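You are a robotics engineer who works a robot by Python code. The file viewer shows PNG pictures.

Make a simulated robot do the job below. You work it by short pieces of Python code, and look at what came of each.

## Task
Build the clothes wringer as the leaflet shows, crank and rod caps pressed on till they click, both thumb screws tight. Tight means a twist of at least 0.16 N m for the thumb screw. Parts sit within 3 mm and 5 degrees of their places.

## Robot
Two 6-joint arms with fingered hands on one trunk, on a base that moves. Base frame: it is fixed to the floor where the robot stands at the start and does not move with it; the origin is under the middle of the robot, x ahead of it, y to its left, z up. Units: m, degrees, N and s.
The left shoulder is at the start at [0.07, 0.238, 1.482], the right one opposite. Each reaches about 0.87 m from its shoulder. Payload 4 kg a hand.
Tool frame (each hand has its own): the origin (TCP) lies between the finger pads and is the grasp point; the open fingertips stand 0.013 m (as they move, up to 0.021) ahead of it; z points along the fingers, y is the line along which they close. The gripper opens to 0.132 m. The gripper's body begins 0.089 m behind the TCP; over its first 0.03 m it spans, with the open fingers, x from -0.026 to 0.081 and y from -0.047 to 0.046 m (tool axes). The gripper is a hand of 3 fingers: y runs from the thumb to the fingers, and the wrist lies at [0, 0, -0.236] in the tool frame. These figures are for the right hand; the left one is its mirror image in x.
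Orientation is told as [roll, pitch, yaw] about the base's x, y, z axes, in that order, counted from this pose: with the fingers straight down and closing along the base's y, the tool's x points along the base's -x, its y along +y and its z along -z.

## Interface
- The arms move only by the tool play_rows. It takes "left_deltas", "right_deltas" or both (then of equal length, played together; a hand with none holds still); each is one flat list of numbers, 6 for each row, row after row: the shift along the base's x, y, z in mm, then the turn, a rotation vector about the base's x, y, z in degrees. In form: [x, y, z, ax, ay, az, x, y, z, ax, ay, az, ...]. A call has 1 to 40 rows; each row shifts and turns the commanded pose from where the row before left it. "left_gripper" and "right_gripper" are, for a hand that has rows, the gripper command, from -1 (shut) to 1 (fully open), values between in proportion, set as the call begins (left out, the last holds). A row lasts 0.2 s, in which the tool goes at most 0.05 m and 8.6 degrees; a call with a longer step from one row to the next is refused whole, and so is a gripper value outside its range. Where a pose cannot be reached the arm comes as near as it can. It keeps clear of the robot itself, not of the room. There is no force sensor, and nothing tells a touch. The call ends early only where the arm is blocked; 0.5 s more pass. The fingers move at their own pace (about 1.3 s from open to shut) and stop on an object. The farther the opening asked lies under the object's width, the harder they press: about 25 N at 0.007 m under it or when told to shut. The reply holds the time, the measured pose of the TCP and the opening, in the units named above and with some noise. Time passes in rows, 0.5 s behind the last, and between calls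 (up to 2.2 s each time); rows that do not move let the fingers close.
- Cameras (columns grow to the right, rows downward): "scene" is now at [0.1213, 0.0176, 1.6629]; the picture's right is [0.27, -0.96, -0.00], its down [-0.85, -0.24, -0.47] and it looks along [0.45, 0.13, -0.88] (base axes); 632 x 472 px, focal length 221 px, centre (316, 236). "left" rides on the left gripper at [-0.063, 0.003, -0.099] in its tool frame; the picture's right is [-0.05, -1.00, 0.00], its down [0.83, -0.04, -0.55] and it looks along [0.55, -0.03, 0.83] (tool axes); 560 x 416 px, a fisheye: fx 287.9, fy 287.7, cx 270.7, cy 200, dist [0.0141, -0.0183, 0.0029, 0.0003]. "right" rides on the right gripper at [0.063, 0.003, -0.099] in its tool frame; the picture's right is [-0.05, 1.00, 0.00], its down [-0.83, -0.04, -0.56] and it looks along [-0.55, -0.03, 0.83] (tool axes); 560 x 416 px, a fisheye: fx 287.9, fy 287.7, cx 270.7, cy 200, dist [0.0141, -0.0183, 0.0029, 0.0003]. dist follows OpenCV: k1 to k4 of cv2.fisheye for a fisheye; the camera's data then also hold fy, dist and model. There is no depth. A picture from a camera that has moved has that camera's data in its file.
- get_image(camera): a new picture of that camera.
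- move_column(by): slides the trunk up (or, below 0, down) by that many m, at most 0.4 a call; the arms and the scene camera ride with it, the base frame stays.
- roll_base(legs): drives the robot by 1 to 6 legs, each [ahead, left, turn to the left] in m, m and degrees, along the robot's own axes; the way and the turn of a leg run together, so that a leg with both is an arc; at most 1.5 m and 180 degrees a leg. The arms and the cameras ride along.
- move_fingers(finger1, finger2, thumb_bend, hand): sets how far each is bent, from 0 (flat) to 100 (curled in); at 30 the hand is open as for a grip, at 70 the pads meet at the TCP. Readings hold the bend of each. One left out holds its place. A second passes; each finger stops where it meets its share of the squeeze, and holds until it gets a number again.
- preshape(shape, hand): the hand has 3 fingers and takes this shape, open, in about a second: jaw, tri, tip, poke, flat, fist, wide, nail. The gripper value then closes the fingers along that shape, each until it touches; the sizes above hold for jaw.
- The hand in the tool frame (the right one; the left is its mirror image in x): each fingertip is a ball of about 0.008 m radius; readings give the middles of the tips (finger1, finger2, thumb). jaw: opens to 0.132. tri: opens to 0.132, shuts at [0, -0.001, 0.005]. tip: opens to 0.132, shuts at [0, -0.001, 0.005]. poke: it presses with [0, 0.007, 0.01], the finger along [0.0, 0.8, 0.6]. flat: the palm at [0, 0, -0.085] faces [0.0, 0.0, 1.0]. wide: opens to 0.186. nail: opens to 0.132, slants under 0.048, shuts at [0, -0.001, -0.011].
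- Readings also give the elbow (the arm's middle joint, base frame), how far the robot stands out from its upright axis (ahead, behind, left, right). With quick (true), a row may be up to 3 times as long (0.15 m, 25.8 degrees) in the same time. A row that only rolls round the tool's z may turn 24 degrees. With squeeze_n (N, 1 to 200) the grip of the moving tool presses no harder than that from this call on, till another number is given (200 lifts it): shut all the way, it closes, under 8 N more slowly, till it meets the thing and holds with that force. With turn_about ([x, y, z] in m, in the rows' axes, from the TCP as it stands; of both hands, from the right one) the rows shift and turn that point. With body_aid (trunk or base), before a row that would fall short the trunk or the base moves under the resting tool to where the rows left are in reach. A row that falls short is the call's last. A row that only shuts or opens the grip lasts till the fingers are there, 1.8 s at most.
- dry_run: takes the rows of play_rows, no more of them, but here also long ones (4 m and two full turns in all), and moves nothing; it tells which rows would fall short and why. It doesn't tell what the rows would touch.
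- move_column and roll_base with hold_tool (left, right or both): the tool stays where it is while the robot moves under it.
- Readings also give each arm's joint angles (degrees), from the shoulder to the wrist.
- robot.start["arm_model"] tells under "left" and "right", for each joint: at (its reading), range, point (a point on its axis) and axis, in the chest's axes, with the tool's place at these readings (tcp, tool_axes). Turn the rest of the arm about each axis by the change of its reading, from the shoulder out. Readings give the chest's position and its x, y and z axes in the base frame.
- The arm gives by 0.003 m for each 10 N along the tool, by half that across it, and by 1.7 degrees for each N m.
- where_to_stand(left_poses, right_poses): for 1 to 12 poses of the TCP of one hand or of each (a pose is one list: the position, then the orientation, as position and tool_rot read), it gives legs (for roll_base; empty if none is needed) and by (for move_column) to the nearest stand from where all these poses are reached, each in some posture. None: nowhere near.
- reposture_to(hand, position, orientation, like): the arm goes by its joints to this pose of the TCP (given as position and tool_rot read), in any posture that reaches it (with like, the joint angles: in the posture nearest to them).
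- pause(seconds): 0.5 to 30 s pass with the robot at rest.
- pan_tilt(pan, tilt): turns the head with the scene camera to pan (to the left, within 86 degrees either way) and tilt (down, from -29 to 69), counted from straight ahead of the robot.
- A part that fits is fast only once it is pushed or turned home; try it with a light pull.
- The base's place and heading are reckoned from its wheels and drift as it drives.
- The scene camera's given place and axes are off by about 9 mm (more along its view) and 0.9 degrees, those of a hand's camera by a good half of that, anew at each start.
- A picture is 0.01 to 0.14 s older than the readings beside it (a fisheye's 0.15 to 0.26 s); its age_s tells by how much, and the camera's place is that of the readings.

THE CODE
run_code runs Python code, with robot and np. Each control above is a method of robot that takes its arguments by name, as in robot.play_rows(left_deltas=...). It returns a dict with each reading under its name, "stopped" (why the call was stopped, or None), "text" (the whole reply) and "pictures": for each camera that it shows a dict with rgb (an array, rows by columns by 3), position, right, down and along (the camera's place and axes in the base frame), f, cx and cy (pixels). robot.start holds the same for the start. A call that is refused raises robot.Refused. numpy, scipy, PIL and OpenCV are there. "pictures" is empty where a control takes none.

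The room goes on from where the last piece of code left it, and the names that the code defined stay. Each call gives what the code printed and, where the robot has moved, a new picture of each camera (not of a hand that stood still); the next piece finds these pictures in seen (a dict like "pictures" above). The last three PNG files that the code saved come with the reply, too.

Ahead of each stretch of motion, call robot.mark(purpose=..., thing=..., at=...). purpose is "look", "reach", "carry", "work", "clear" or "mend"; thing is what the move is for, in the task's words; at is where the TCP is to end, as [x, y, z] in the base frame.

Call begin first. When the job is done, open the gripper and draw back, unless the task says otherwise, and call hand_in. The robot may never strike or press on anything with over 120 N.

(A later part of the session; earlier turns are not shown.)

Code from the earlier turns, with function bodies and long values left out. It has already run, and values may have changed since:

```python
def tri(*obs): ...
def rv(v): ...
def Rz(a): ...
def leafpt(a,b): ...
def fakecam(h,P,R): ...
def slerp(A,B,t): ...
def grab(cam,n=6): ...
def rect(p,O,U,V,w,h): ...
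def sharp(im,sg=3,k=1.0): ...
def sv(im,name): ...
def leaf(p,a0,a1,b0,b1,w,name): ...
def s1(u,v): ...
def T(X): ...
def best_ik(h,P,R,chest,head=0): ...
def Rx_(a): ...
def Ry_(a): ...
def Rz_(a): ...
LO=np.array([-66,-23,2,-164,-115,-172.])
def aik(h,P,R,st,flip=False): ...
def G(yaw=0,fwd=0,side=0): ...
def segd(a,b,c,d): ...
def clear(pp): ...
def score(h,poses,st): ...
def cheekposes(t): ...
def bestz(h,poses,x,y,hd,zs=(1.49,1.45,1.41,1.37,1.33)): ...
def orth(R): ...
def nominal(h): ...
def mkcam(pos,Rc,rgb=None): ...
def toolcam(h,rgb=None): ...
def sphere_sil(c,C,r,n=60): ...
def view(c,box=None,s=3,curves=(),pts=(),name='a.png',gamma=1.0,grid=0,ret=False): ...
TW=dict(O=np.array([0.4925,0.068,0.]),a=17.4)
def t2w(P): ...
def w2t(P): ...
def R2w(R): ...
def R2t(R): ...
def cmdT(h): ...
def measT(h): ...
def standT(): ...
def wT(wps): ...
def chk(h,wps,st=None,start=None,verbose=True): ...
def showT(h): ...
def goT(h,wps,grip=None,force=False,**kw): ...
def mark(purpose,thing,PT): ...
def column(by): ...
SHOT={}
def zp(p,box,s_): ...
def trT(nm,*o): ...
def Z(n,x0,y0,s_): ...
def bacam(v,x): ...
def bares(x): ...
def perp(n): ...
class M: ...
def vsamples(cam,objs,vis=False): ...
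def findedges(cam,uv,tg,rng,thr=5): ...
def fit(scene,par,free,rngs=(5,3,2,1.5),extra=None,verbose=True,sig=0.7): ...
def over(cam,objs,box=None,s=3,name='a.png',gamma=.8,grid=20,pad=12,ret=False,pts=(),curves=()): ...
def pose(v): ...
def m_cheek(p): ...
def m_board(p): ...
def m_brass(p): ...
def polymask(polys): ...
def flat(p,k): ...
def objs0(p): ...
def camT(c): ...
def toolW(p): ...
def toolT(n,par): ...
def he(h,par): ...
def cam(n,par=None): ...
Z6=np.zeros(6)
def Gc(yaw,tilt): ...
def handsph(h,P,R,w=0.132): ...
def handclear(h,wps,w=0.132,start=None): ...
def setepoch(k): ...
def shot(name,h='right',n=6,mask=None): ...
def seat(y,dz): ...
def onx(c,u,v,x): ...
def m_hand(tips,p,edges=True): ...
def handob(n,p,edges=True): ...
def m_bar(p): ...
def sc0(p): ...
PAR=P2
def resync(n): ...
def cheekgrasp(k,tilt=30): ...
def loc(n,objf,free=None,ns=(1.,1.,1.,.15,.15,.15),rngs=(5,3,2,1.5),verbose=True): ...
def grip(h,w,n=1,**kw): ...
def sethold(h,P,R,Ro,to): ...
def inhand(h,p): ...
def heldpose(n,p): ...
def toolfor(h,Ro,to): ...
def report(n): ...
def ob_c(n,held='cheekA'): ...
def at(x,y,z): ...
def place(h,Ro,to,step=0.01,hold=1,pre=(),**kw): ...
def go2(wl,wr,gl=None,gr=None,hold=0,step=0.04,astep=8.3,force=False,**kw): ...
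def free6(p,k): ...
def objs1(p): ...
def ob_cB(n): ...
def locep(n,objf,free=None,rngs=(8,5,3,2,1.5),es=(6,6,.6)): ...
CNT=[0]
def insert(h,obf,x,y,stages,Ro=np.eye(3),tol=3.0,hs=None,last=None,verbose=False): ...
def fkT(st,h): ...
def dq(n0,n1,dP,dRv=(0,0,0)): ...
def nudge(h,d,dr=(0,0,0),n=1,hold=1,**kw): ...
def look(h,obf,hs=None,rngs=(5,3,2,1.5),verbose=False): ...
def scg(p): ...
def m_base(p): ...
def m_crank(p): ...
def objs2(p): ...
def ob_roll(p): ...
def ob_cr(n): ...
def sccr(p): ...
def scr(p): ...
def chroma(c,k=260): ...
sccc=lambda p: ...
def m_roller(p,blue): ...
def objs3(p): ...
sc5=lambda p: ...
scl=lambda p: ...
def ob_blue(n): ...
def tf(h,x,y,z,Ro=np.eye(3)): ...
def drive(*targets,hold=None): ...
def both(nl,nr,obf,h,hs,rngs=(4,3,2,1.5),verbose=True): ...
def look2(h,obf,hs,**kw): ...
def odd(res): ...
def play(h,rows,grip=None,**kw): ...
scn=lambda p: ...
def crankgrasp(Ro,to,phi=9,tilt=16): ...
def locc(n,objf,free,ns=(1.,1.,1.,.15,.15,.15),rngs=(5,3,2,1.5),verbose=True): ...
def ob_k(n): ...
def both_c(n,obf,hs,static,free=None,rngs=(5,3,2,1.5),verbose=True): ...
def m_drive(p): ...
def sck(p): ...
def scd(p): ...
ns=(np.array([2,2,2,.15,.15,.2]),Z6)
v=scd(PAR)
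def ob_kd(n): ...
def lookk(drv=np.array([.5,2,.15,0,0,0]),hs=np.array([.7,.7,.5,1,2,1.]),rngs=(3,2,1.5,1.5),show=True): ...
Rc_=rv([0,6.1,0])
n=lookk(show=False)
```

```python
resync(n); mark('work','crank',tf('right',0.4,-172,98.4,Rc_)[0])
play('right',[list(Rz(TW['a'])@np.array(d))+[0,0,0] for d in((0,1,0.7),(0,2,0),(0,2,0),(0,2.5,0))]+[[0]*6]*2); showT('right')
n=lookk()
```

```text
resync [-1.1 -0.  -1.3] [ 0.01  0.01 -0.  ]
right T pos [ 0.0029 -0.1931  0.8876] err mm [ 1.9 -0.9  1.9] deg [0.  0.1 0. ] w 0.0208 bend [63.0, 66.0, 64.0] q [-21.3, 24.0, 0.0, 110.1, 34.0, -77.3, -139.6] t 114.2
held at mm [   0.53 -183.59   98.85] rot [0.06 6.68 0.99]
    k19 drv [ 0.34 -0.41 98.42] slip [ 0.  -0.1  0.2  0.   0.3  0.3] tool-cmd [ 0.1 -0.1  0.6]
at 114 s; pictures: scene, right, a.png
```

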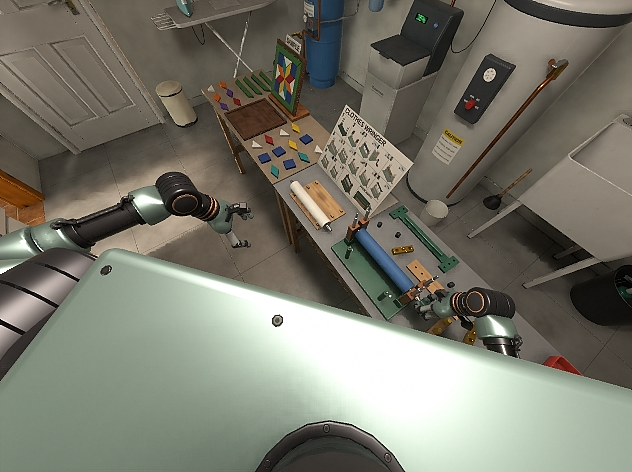

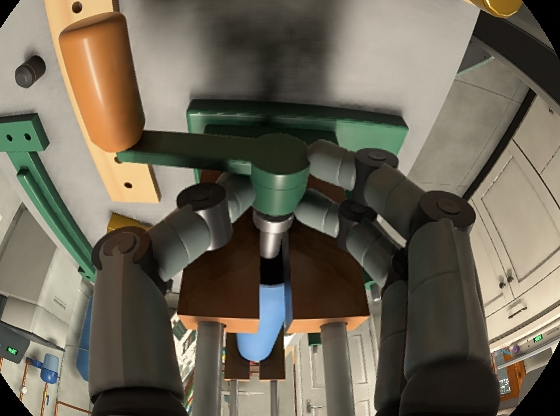

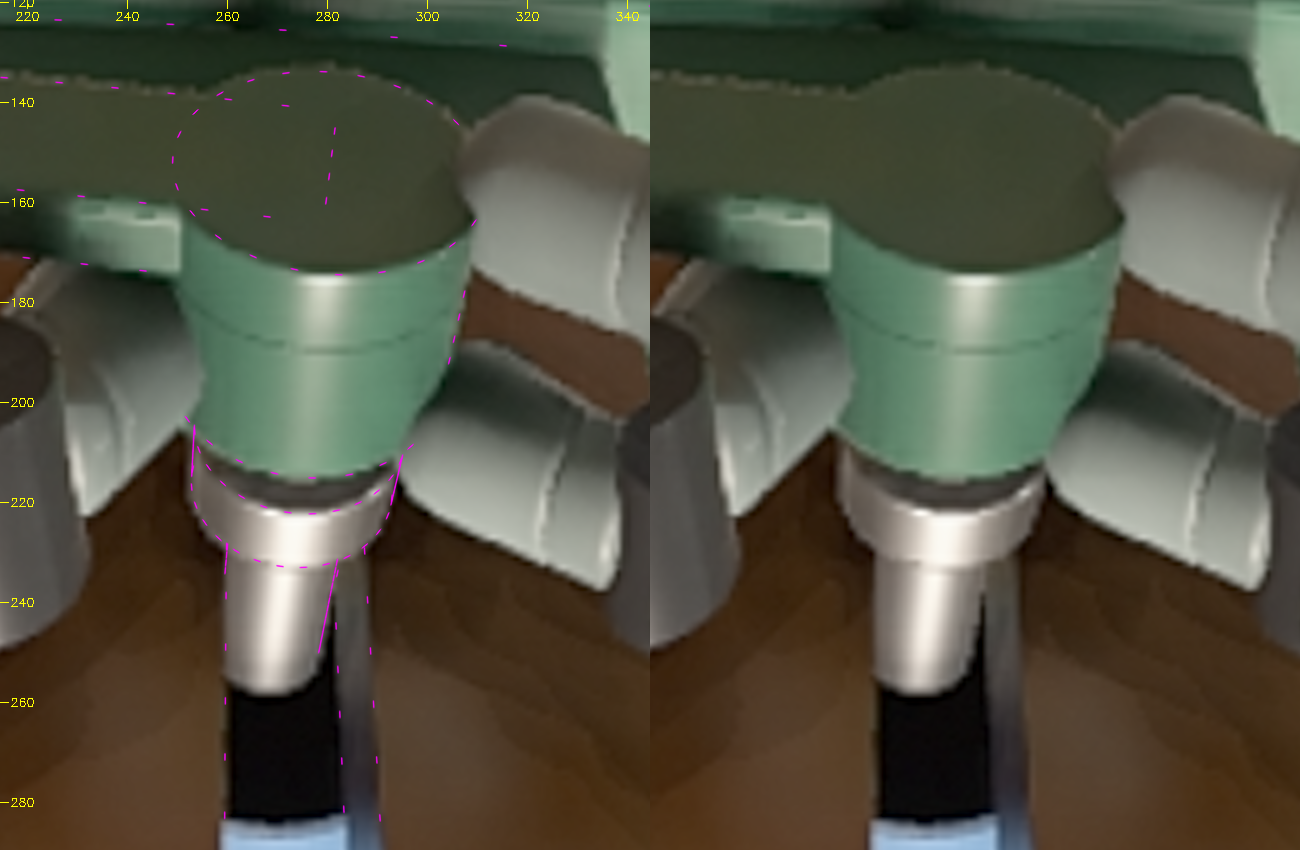

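```python
resync(n)
nudge('right',(0,12.5,-0.2),n=5,hold=2)
n=lookk(drv=np.array([.5,3,.15,0,0,0]),hs=np.array([1,2,1,2,3,2.]),rngs=(5,3,2,1.5))
```

```text
resync [ 0.1 -0.   0.6] [-0.02 -0.03  0.01]
right T pos [ 0.0027 -0.1821  0.888 ] err mm [ 1.6 -2.3  1.9] deg [-0.1  0.1 -0.1] w 0.0211 bend [63.0, 66.0, 64.0] q [-19.5, 21.4, 0.0, 109.5, 31.7, -79.1, -140.3] t 115.9
held at mm [  -0.13 -173.64   98.44] rot [-0.91  5.94 -0.22]
    k20 drv [ 0.41  0.79 98.43] slip [-0.4  0.  -0.6 -0.8 -0.7 -1.1] tool-cmd [-0.3 -2.6  0.4]
at 116 s; pictures: scene, right, a.png
```

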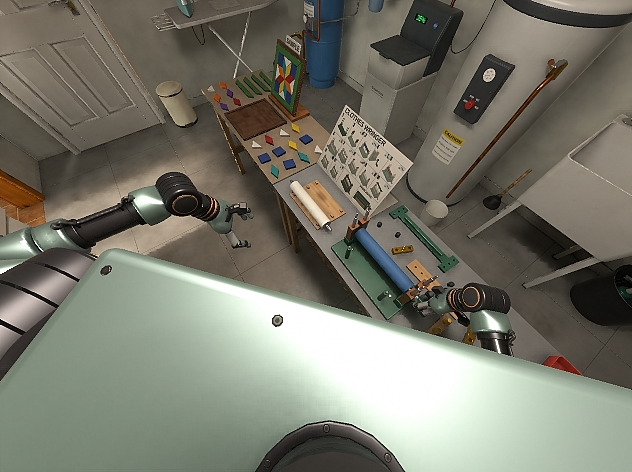

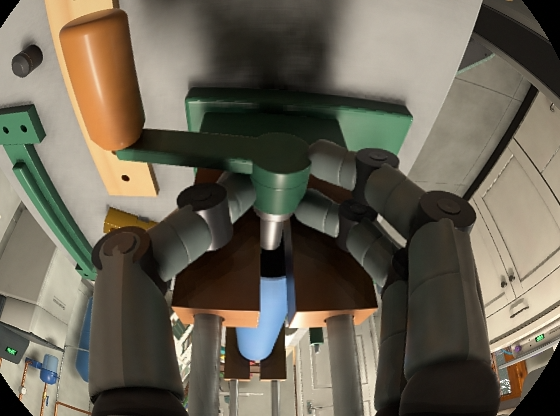

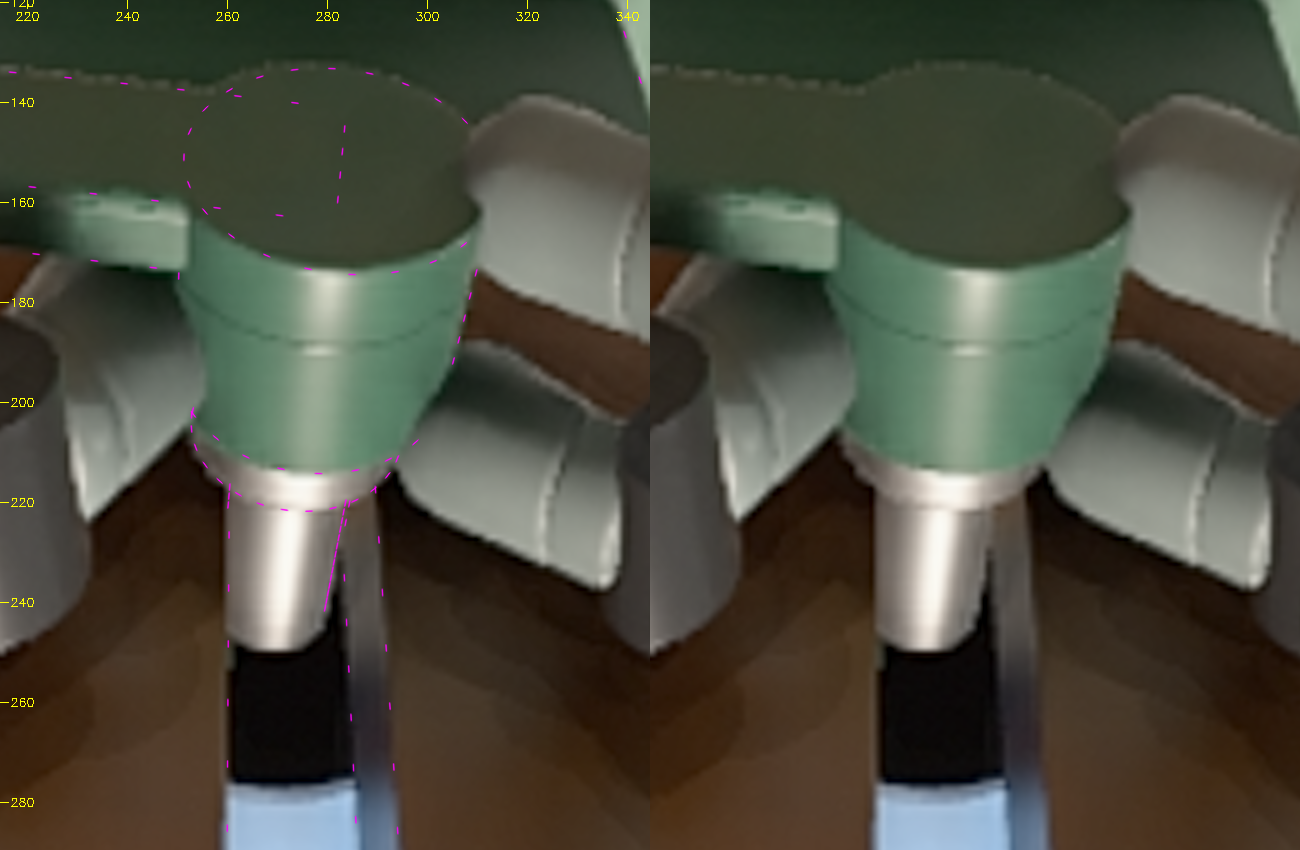

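```python
nudge('right',(0,3.0,0),n=2,hold=2)
n=lookk(drv=np.array([.5,3,.15,0,0,0]),hs=np.array([1,2,1,2,3,2.]),rngs=(5,3,2,1.5))
```

```text
right T pos [ 0.0035 -0.1814  0.8874] err mm [ 2.4 -4.6  1.3] deg [-0.3  0.2 -0. ] w 0.0212 bend [63.0, 66.0, 64.0] q [-19.2, 21.0, 0.0, 109.3, 31.5, -79.5, -140.4] t 116.7
held at mm [   0.01 -172.8    98.88] rot [0.06 5.9  0.22]
    k21 drv [ 0.36  1.52 98.44] slip [ 0.1 -0.8  0.4  1.1 -0.1  0.4] tool-cmd [-0.2 -3.9  0.5]
at 117 s; pictures: scene, a.png
```

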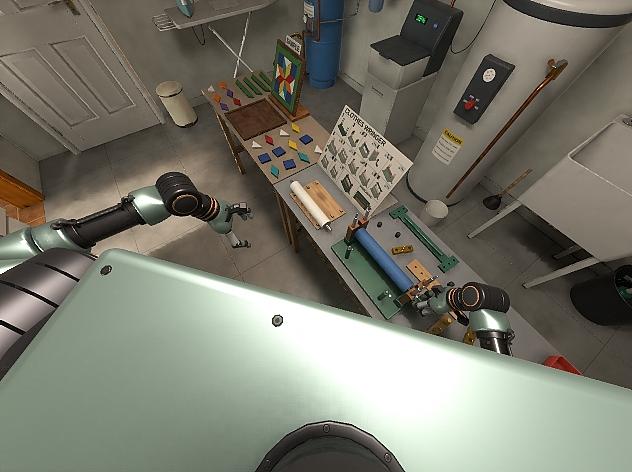

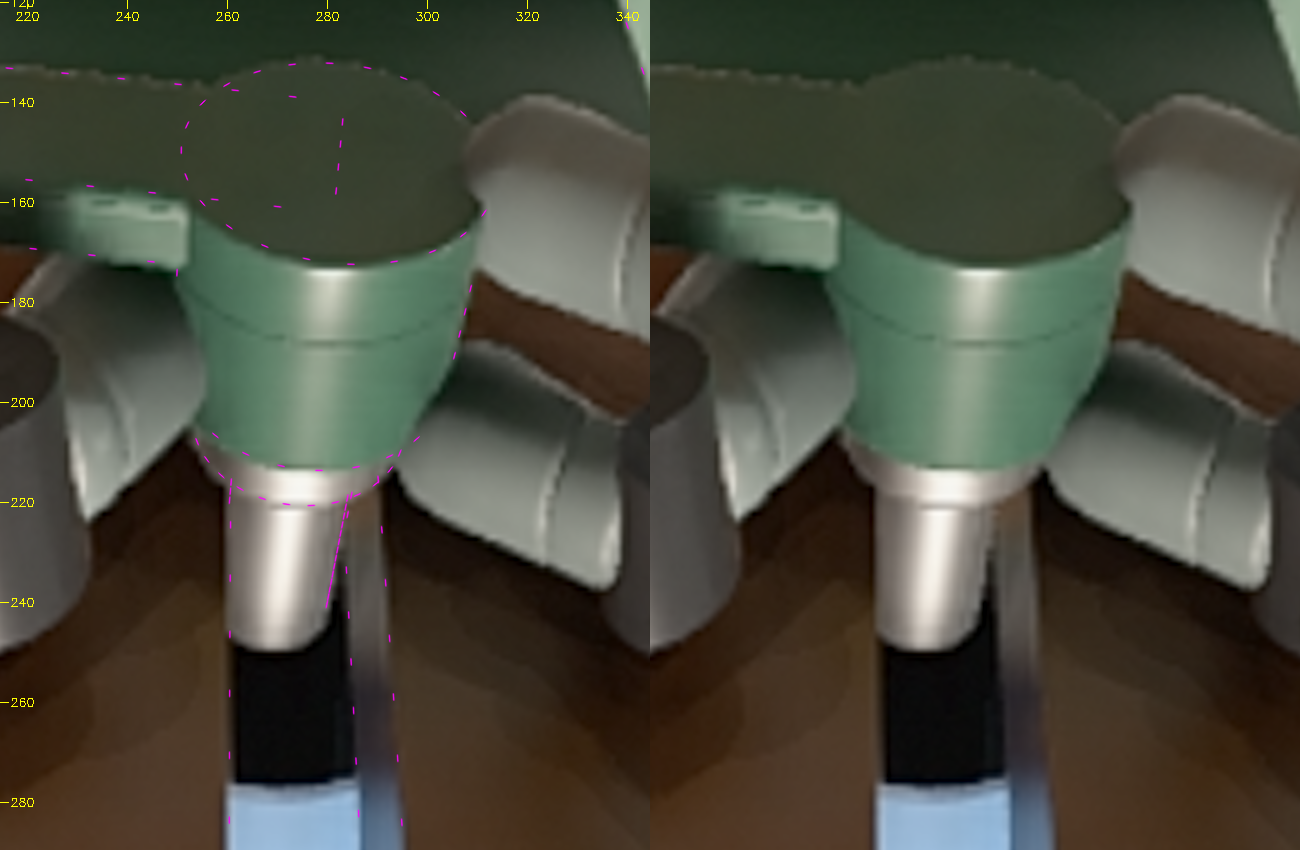

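```python
nudge('right',(0,-8.0,0),n=4,hold=2)
PAR['drv'][1]=-1.5
n=lookk(drv=np.array([.5,3,.15,0,0,0]),hs=np.array([1,2,1,2,3,2.]),rngs=(6,4,3,2,1.5))
```

```text
right T pos [ 0.0039 -0.1823  0.8876] err mm [2.8 2.4 1.5] deg [ 0.1  0.  -0.1] w 0.0212 bend [63.0, 67.0, 64.0] q [-20.1, 22.2, 0.0, 109.7, 32.6, -78.3, -140.1] t 118.0
held at mm [   0.01 -173.44   99.48] rot [0.37 6.21 0.53]
    k22 drv [ 0.44 -3.41 98.44] slip [ 0.1  0.6  0.3 -0.1  0.5  0.4] tool-cmd [-0.3  2.8  0.7]
at 118 s; pictures: scene, a.png
```

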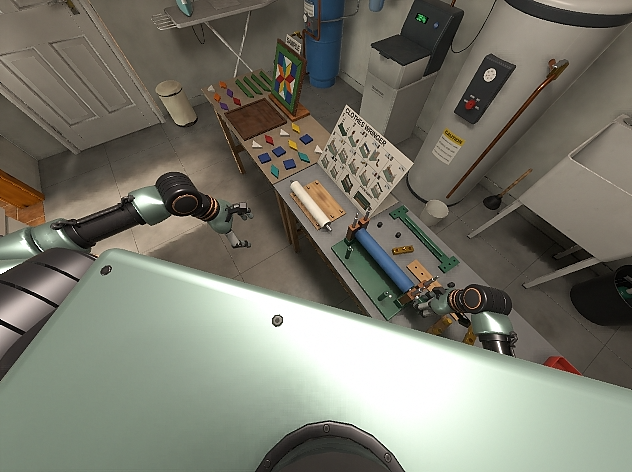

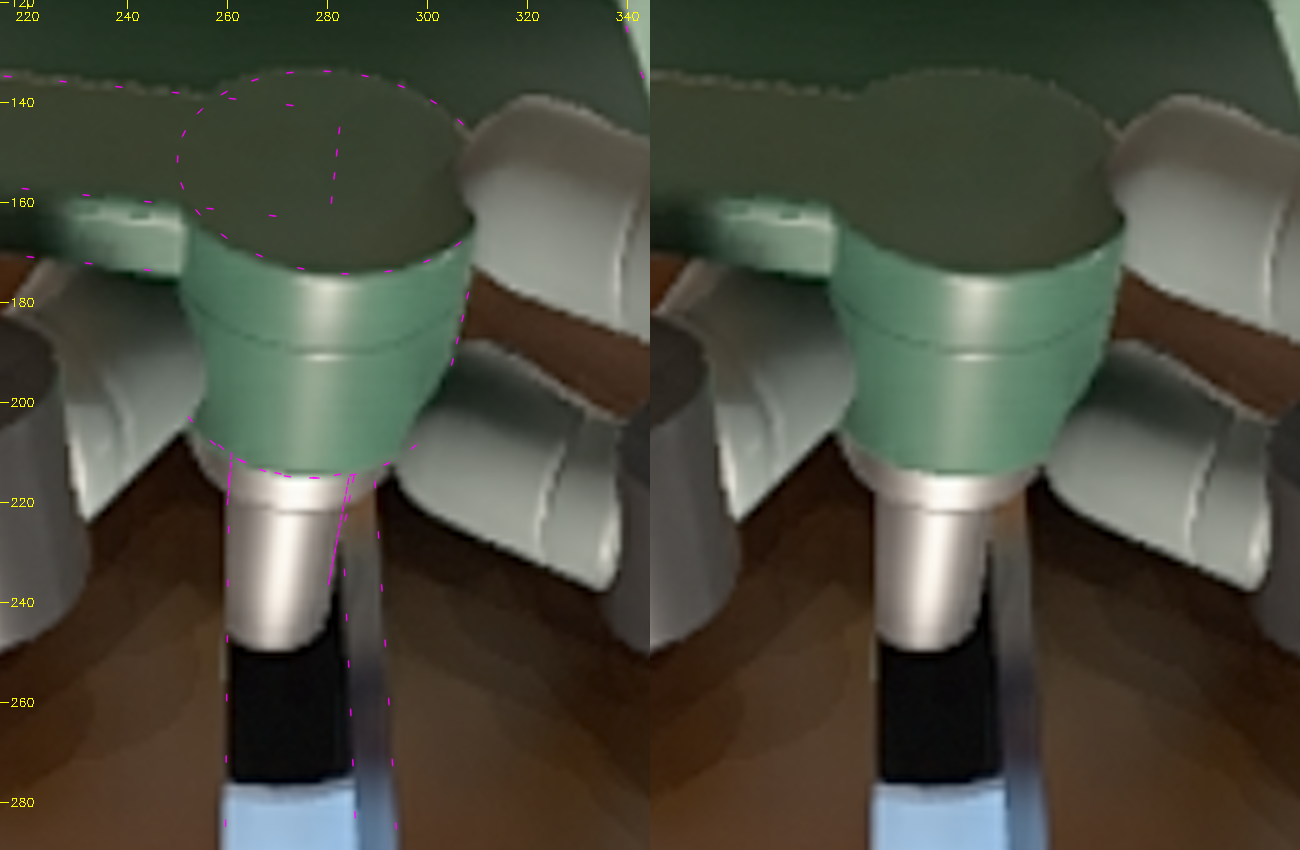

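```python
PAR['drv'][1]=0.9
nudge('right',(0,2.4,0),n=1,hold=0)
P_,R_c=cmdT('right'); mark('clear','crank',P_+[0,-0.02,0.07])
grip('right',0.05,n=1)
shot('k23')
goT('right',[(P_+[0,-0.008,0.025],R_c,0.015),(P_+[0.02,-0.025,0.07],R_c)],hold=2)
```

```text
right T pos [ 0.004  -0.1822  0.8876] err mm [2.9 0.2 1.5] deg [ 0.1  0.1 -0.1] w 0.0212 bend [63.0, 66.0, 64.0] q [-20.0, 22.1, 0.0, 109.6, 32.5, -78.4, -140.1] t 118.4
right T pos [ 0.0047 -0.1825  0.8881] err mm [ 3.6 -0.1  2. ] deg [-0.   0.   0.1] w 0.0518 bend [55.0, 55.0, 54.0] q [-19.9, 22.0, 0.0, 109.5, 32.3, -78.5, -140.2] t 119.7
tips [[0.0116, 0.0331, 0.005], [-0.0125, 0.0333, 0.0046], [0.0005, -0.0343, 0.0044]]
rows 4 min margin 24.7 at row 3 [ -22.   39.  119.   45.  -80. -129.] end q [ -22.   39.  119.   45.  -80. -129.] rod clearance 0.096 max joint step 7
right T pos [ 0.024  -0.2057  0.9577] err mm [2.9 1.6 1.6] deg [-0.   0.   0.1] w 0.0514 bend [55.0, 55.0, 55.0] q [-22.0, 39.6, 0.0, 119.6, 45.6, -79.7, -128.5] t 121.2
at 121 s; pictures: scene, right
```

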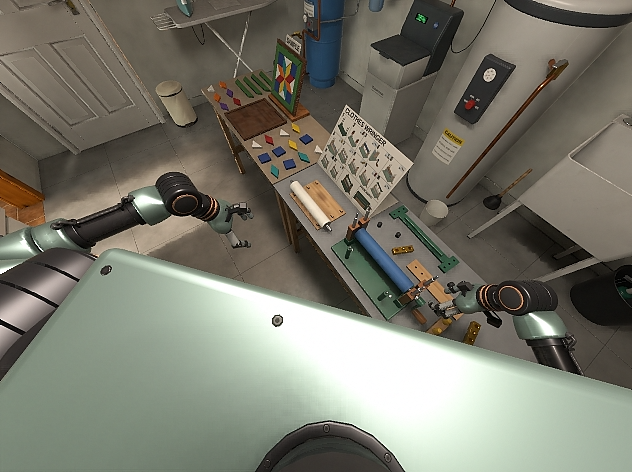

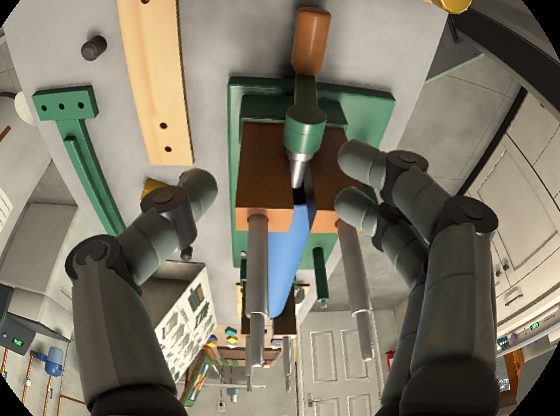

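```python
shot('k24'); PAR['crankp']=np.array([0.4,-173.6,98.4,0,90,0]); PAR['blue'][1]=0.8
v=loc('k24',objs3,dict(crankp=np.array([.5,1.5,.3,.5,10,.5])),ns=(2,2,2,.15,.15,.2),rngs=(7,5,3,2,1.5)); over(*v,(220,0,400,220),4,'a.png')
print(np.round(free6(PAR,'crankp')[0],3))
r1=cam('R1'); a10=cam('cA10'); a8=cam('cA8'); a6=cam('cA6'); r5=cam('R5'); r0=cam('R0'); ls=cam('Ls')
def t_(nm,*o): X,e=tri(*o); print(nm,np.round((X-[0,0,PAR['zt']/1000])*1000,1),e)
t_('peg far top',(r1,346.3,236.3),(a10,113,161),(a6,154.5,37.5))
t_('peg near top',(r1,350.3,200.3),(a10,81,127))
t_('screw far top',(r1,358,161),(a10,38,92))
t_('screw near top',(r1,363,108.5),(r5,414.5,144))
t_('cap4 top',(r1,292,198),(a10,53.5,121),(a6,111.5,15.5))
t_('cap3 top',(r1,375.7,280.3),(a6,227.5,84),(cam('cB1'),463.5,29.5))
t_('cap2 top',(ls,327.5,33.5),(a6,391.5,75),(cam('i10'),201,179))
t_('cap1 top',(ls,271.5,67),(a6,439.5,66))
t_('spring1 top',(r1,193.5,104),(r0,355,227),(r5,300,154))
t_('spring2 top',(r1,154.5,133),(r0,324,251),(r5,276,169))
view(cam('cA12'),(0,10,150,190),7,grid=10,name='b.png',gamma=.8); view(r1,(130,70,230,160),10,grid=10,name='c.png',gamma=.8)
```

```text
edges n:median px ['990:0.32']
   n_k24 [-1.85 -0.95 -0.5  -0.07 -0.02 -0.13] +- [0.07 0.13 0.12 0.03 0.02 0.02]
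   crankp [   0.62 -172.51   98.55   -0.16   96.22   -0.26] +- [0.16 0.23 0.28 0.28 0.22 0.29]
[[-0.108  0.001  0.994]
 [-0.005  1.    -0.001]
 [-0.994 -0.005 -0.108]]
peg far top [  59.9 -289.8   51.3] [0.3, 0.4, 0.3]
peg near top [   7.9 -292.    51.5] [0.3, 0.3]
screw far top [ -44.3 -292.6   61.1] [0.3, 0.3]
screw near top [ -96.4 -293.2   58.6] [0.7, 0.7]
cap4 top [  26.4 -353.    17.8] [1.2, 1.0, 0.2]
cap3 top [ 189.3 -213.5   18.9] [1.7, 0.8, 2.0]
cap2 top [173.5  60.2  16.6] [0.9, 0.9, 1.1]
cap1 top [142.1 144.   16.6] [0.2, 0.2]
spring1 top [ -97.9 -450.7   33.3] [1.5, 1.6, 1.3]
spring2 top [ -70.3 -497.7   30.7] [0.8, 1.2, 0.8]
at 121 s; pictures: a.png, b.png, c.png
```

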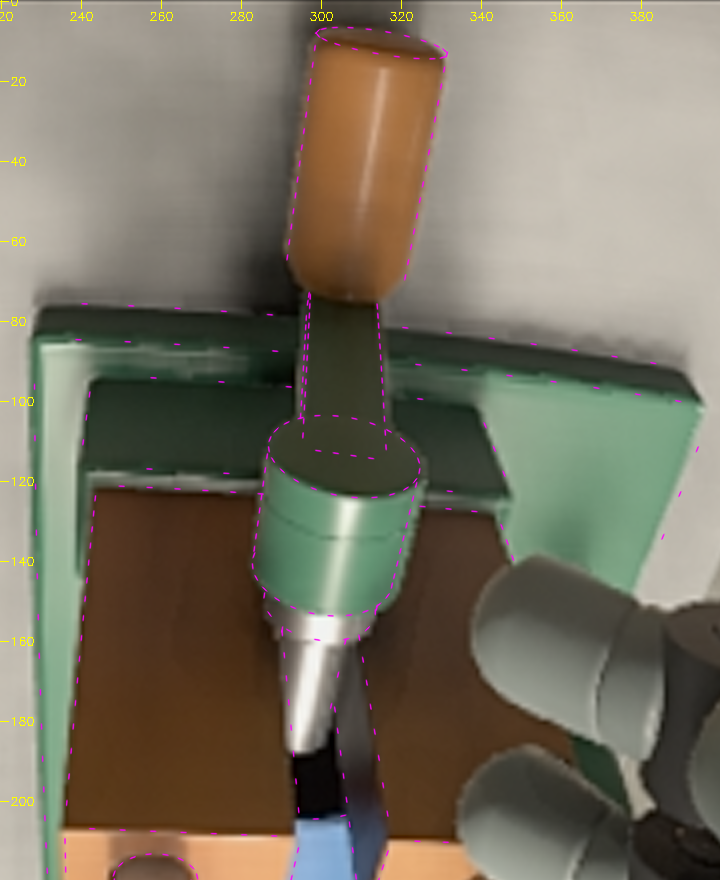

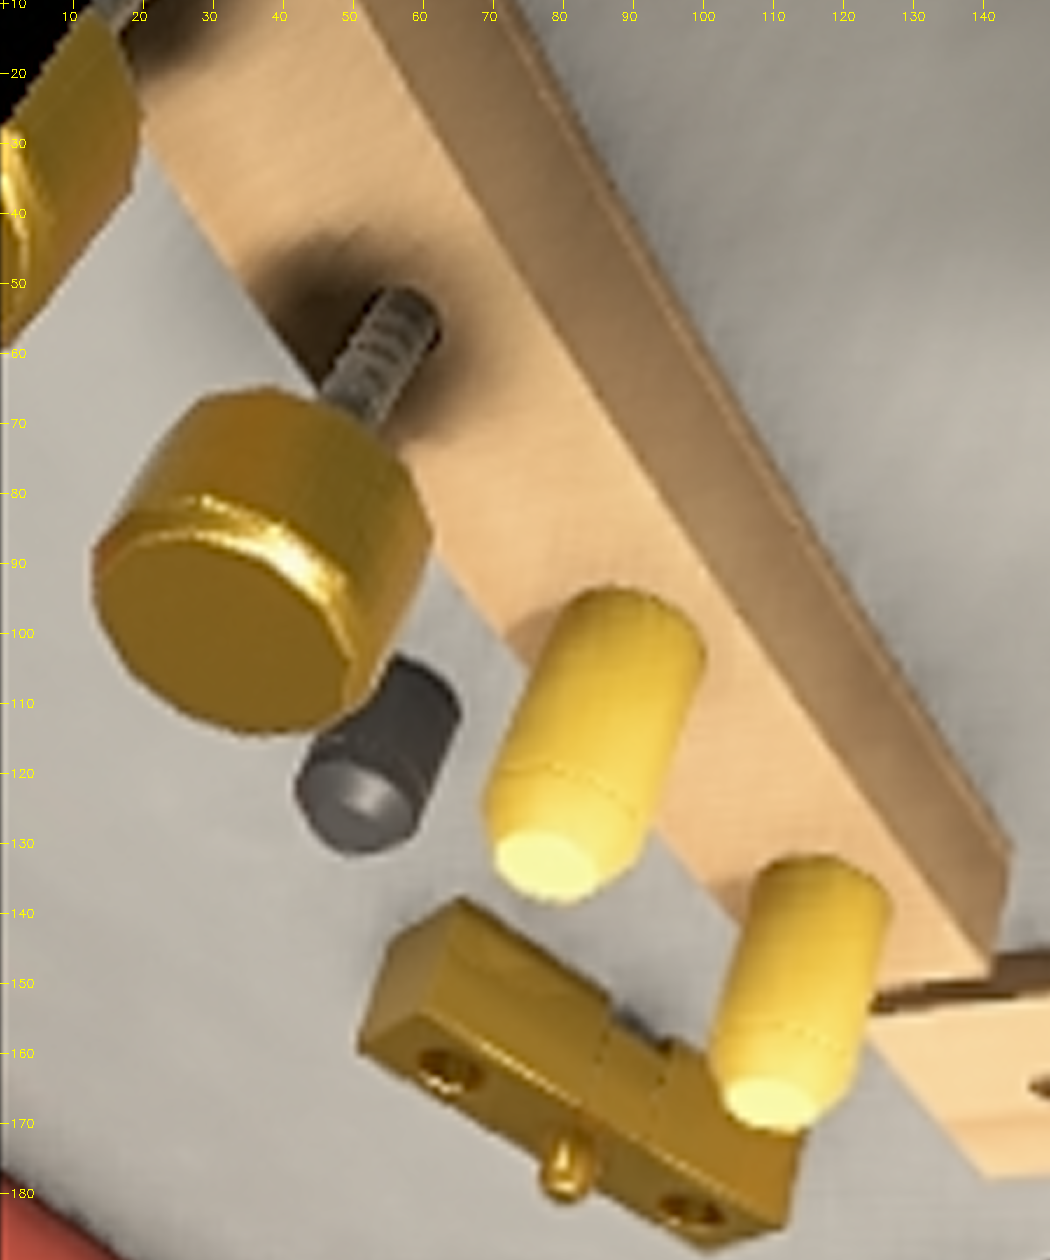

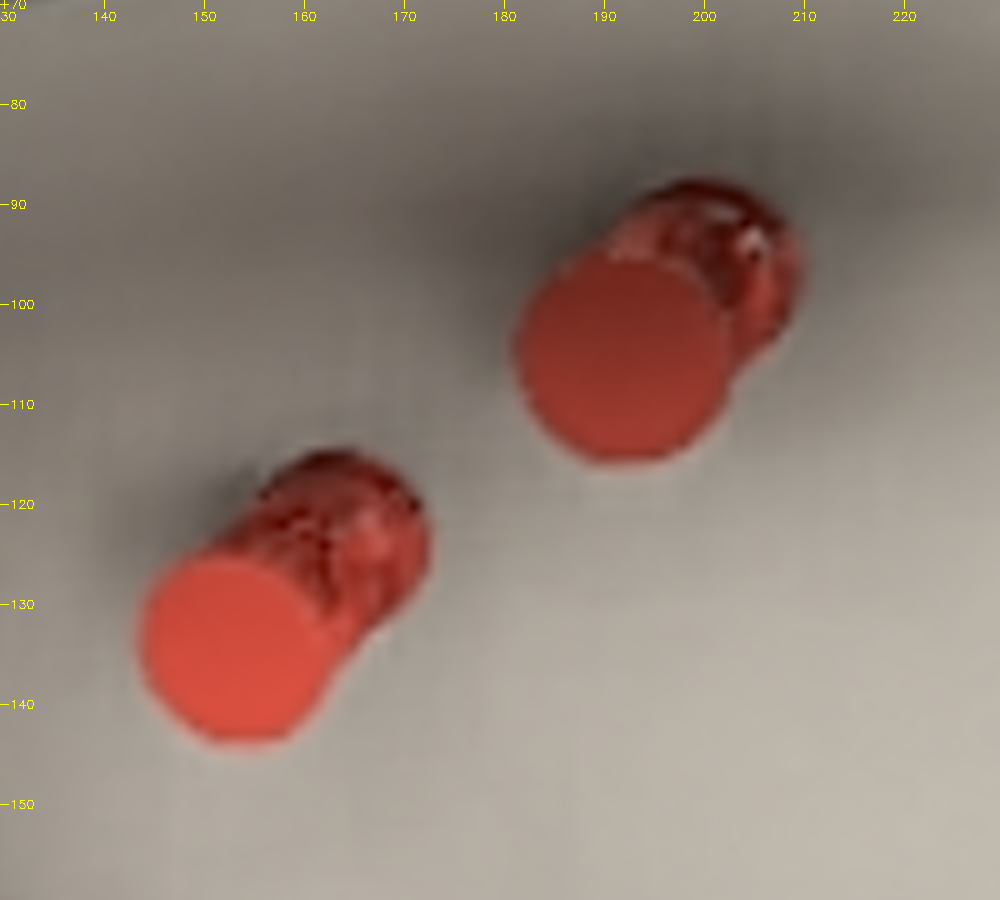

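```python
def m_peg(p):   # origin: middle of the body's underside
    r_,h1,h2,rt,rp,lp=p['peg']; m=M(); m.Cyl((0,0,0),(0,0,h1),r_,14,(24,0)); m.Cyl((0,0,h1),(0,0,h2),rt,0,(0,20)); m.sol.append(('cyl',np.array([0,0,h1]),np.array([0,0,(h1+h2)/2]),(r_+rt)/2))
    m.Cyl((0,0,-lp),(0,0,0),rp,4,(0,0)); return m
def m_screw(p):  # origin: middle of the head's underside
    r_,h_,rs,ls=p['screw']; m=M(); m.Cyl((0,0,0),(0,0,h_-1.2),r_,8,(28,0)); m.Cyl((0,0,h_-1.2),(0,0,h_),r_-1.0,0,(0,28)); m.Cyl((0,0,-ls),(0,0,0),rs,16,(0,0)); return m
def m_cap(p):
    r_,h1,h2,rt=p['cap']; m=M(); m.Cyl((0,0,0),(0,0,h1),r_,10,(24,24)); m.Cyl((0,0,h1),(0,0,h2),rt,0,(0,20)); m.sol.append(('cyl',np.array([0,0,h1]),np.array([0,0,(h1+h2)/2]),(r_+rt)/2)); return m
def m_spring(p):
    r_,h_,hb,ht=p['spring']; m=M(); m.Cyl((0,0,0),(0,0,hb),r_,5,(24,0)); m.Cyl((0,0,h_-ht),(0,0,h_),r_,2,(0,28)); m.sol.append(('cyl',np.array([0,0,hb]),np.array([0,0,h_-ht]),r_-1)); return m
def m_holder(p):
    a,b,t=p['holder']; m=M(); m.Box((-a,-b,0),(a,b,t),(24,5,3)); return m
PAR.update(peg=np.array([8.1,28.,33.5,5,3,8]),screw=np.array([15.,18.5,3.4,42]),cap=np.array([8.1,14.5,18,4.5]),spring=np.array([10.5,32,9,3]),holder=np.array([104.,14,18]),holderp=np.array([-18.,-292,1.]))
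for k,v_ in dict(peg1=(59.9,-289.8,18),peg2=(7.9,-292,18),scr1=(-44.3,-292.6,42),scr2=(-96.4,-293.2,42),cap1=(142,144,0),cap2=(173.5,60.2,0),cap3=(189.3,-213.5,0),cap4=(26.4,-353,0),spr1=(-97.9,-450.7,0),spr2=(-70.3,-497.7,0)).items(): PAR[k]=np.r_[v_,0,0,0].astype(float)
SM=dict(peg=m_peg,scr=m_screw,cap=m_cap,spr=m_spring); SMALL=['peg1','peg2','scr1','scr2','cap1','cap2','cap3','cap4','spr1','spr2']
def ob_small(p):
    ms={k:f(p) for k,f in SM.items()}; return [(ms[k[:3]],*free6(p,k)) for k in SMALL]+[(m_holder(p),*flat(p,'holderp'))]
over(cam('R1'),ob_small(PAR),(130,60,400,300),4.5,'a.png'); over(cam('cA12'),ob_small(PAR),(0,10,170,190),5,'b.png')
```

```text
at 121 s; pictures: a.png, b.png
```

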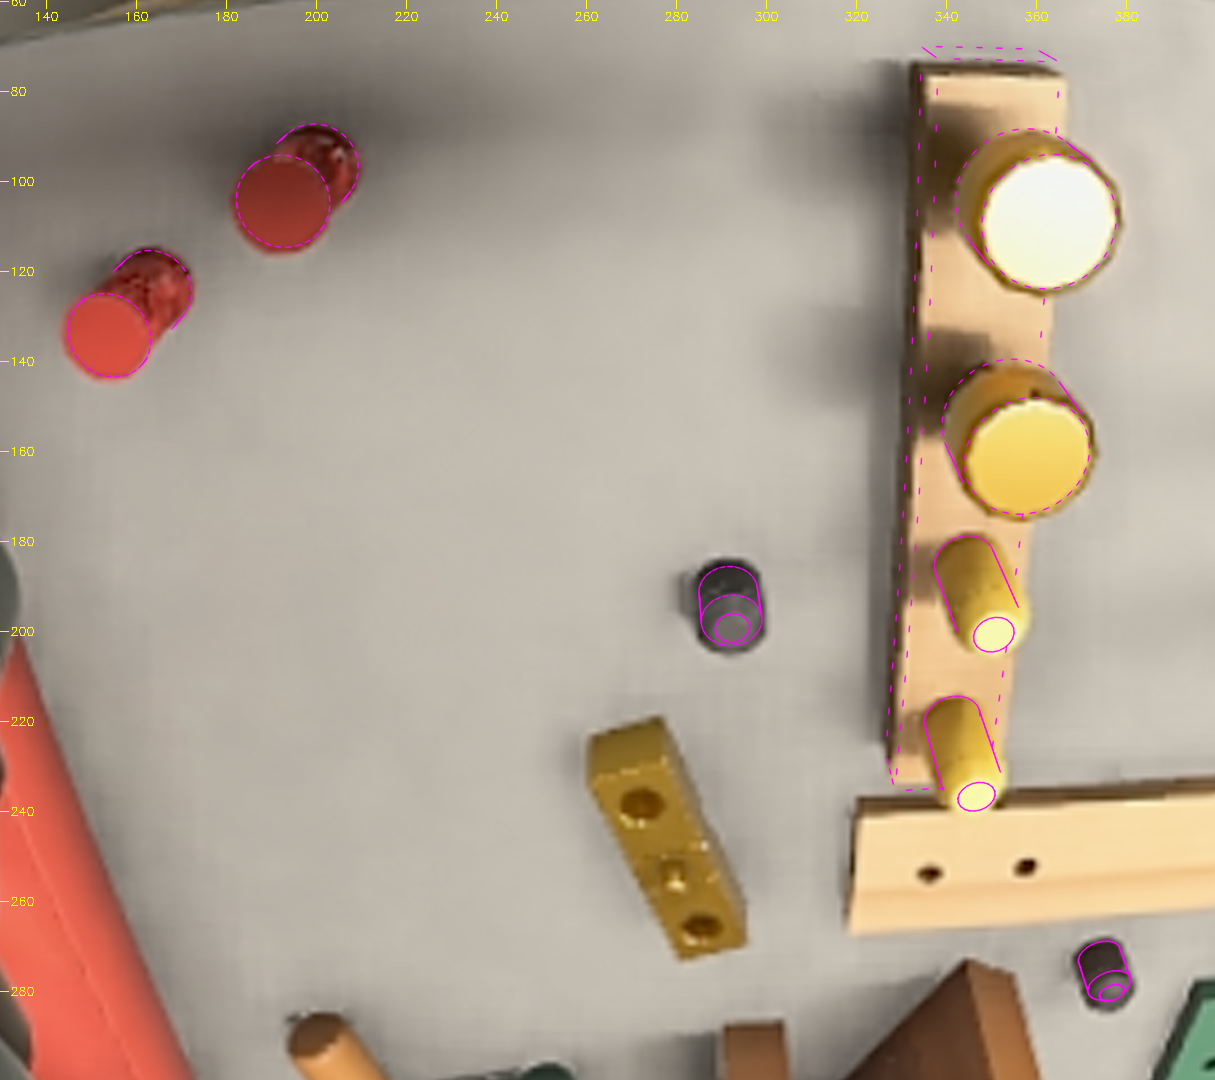

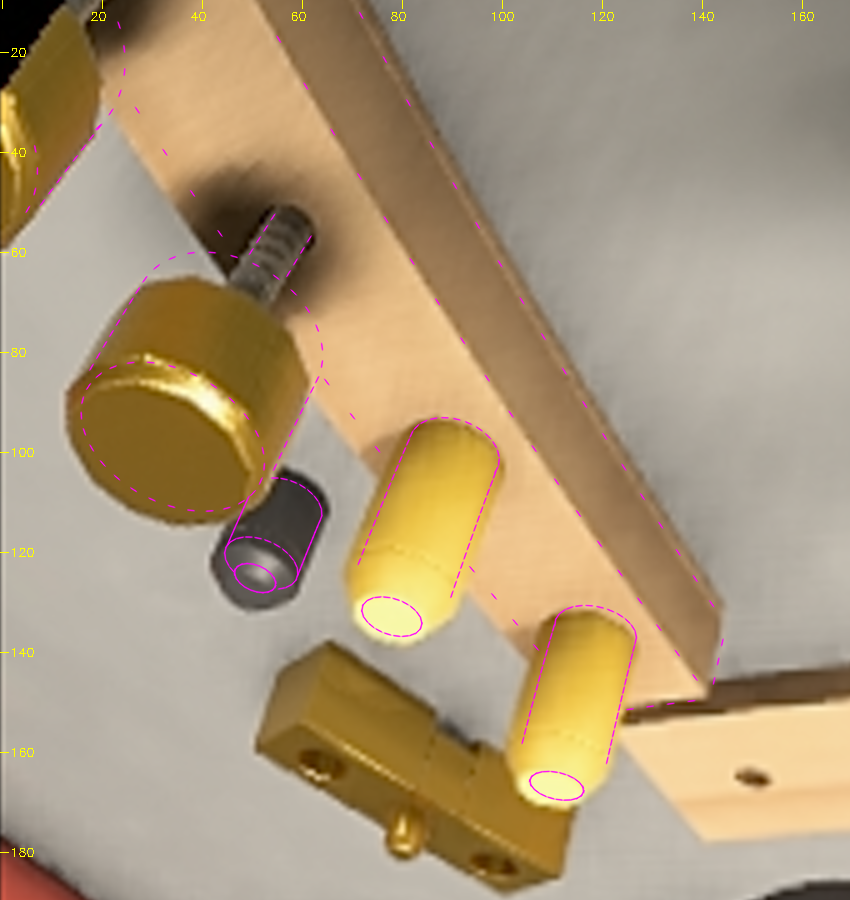

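```python
PAR.update(peg=np.array([9.1,29.,34.5,5.5,3,8]),screw=np.array([15.,17.5,3.4,42]),cap=np.array([9.2,18,22,5]),spring=np.array([10.9,32.5,9,3]),holder=np.array([101.,16,18]))
for k in('scr1','scr2'): PAR[k][2]=44.5
SV=['R0','R1','cA1','cA2','cA3','cA6','cA8','cA10','cA12','cB1','i10','R5','R9','k24','Ls','L5']
def scs(p):
    ob=ob_small(p); ch=m_cheek(p); out=[]
    for n in SV:
        ex=[]
        if 'h_'+n in p: ex=[(ch,*free6(p,'h_'+n),False)]
        if n=='cA12': ex=[(ch,*free6(p,'chR'),False)]
        out.append((cam(n,p),ob+ex+[(m_base(p),*flat(p,'base'),False),handob(n,p,False)]))
    return out
free=dict(peg=np.array([1,2,2,1,0,0]),screw=np.array([1,2,.5,0]),cap=2.,spring=np.array([1,2,0,0]),holder=2.,holderp=np.array([3,3,1.]))
for k in SMALL: free[k]=np.array([3,3,2 if k[:3] in('peg','scr') else 0,0,0,0])
PAR.update(fit(scs,PAR,free,rngs=(3,2.5,2,1.5)))
over(cam('R1'),ob_small(PAR),(130,60,400,300),4.5,'a.png'); over(cam('cA12'),ob_small(PAR),(0,10,170,190),5,'b.png'); over(cam('cB1'),ob_small(PAR),(420,0,490,50),12,'c.png')
def search(groups,xs,ys,hds,top=8,h='right'):
    b=[]
    for x in xs:
        for y in ys:
            for hd in hds:
                r_=[]
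                for alts in groups:
                    r_.append(max((bestz(h,ps,x,y,hd,(1.49,1.44,1.39))+(i,) for i,ps in enumerate(alts)),key=lambda t:min(t[0],15)+t[1]*20))
                b.append((round(float(min(t[0] for t in r_)),1),x,round(float(y),2),hd,[(int(t[0]),t[1],t[2]) for t in r_]))
    print(*sorted(b,key=lambda t:-t[0])[:top],sep='\n')
LO[1]=-5.
for yw in(-90,90):
    print('yaw',yw)
    search([[[((0.13,-0.187,z),G(yw)) for z in(.795,.9)]],[[((-0.078,0,z),G(yw)) for z in(.9,.95)]]],(-.56,-.52,-.48,-.44),np.arange(-.2,.31,.05),(0,10,20,30,40,50),5)
```

```text
edges n:median px ['117:0.68', '607:0.24', '0:0.00', '56:0.37', '14:0.25', '395:0.14', '446:0.14', '451:0.15', '468:0.18', '72:0.29', '92:0.14', '274:0.23', '77:0.24', '162:0.22', '620:0.22', '118:0.23']
   peg [ 9.87 29.   31.76  6.15  3.    8.  ] +- [0.05 2.   0.17 0.07 0.   0.  ]
   screw [15.42 16.13  3.73 42.  ] +- [0.05 0.19 0.12 0.  ]
   cap [ 9.7  18.52 22.3   5.84] +- [0.03 0.09 0.1  0.07]
   spring [10.79 34.    9.    3.  ] +- [0.07 0.26 0.   0.  ]
   holder [99.75 16.21 20.86] +- [0.16 0.07 0.14]
   holderp [ -18.95 -292.02    1.15] +- [0.16 0.08 0.07]
   peg1 [  58.97 -290.35   20.89    0.      0.      0.  ] +- [0.13 0.1  0.19 0.   0.   0.  ]
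   peg2 [   7.12 -291.44   20.77    0.      0.      0.  ] +- [0.1  0.1  0.19 0.   0.   0.  ]
   scr1 [ -44.58 -292.87   47.17    0.      0.      0.  ] +- [0.09 0.12 0.2  0.   0.   0.  ]
   scr2 [ -96.52 -293.68   47.75    0.      0.      0.  ] +- [0.09 0.1  0.21 0.   0.   0.  ]
   cap1 [142.12 144.13   0.     0.     0.     0.  ] +- [0.1 0.1 0.  0.  0.  0. ]
   cap2 [172.92  60.45   0.     0.     0.     0.  ] +- [0.11 0.1  0.   0.   0.   0.  ]
   cap3 [ 189.24 -214.16    0.      0.      0.      0.  ] +- [0.07 0.06 0.   0.   0.   0.  ]
   cap4 [  25.67 -352.76    0.      0.      0.      0.  ] +- [0.1 0.1 0.  0.  0.  0. ]
   spr1 [ -97.08 -451.26    0.      0.      0.      0.  ] +- [0.17 0.14 0.   0.   0.   0.  ]
   spr2 [ -70.54 -498.18    0.      0.      0.      0.  ] +- [0.19 0.18 0.   0.   0.   0.  ]
yaw -90
(13.6, -0.44, -0.0, 50, [(13, 1.49, 0), (15, 1.49, 0)])
(13.2, -0.44, 0.05, 50, [(13, 1.49, 0), (17, 1.49, 0)])
(12.7, -0.48, -0.05, 50, [(12, 1.49, 0), (13, 1.49, 0)])
(12.4, -0.48, -0.0, 50, [(12, 1.49, 0), (22, 1.49, 0)])
(11.9, -0.48, 0.05, 50, [(11, 1.49, 0), (20, 1.49, 0)])
yaw 90
(13.6, -0.44, -0.0, 50, [(13, 1.49, 0), (15, 1.49, 0)])
(12.7, -0.48, -0.05, 50, [(12, 1.49, 0), (13, 1.49, 0)])
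(12.0, -0.44, 0.05, 40, [(11, 1.44, 0), (13, 1.49, 0)])
(11.9, -0.52, -0.05, 50, [(11, 1.44, 0), (19, 1.49, 0)])
(11.4, -0.52, -0.0, 50, [(11, 1.44, 0), (26, 1.49, 0)])
at 121 s; pictures: a.png, b.png, c.png
```

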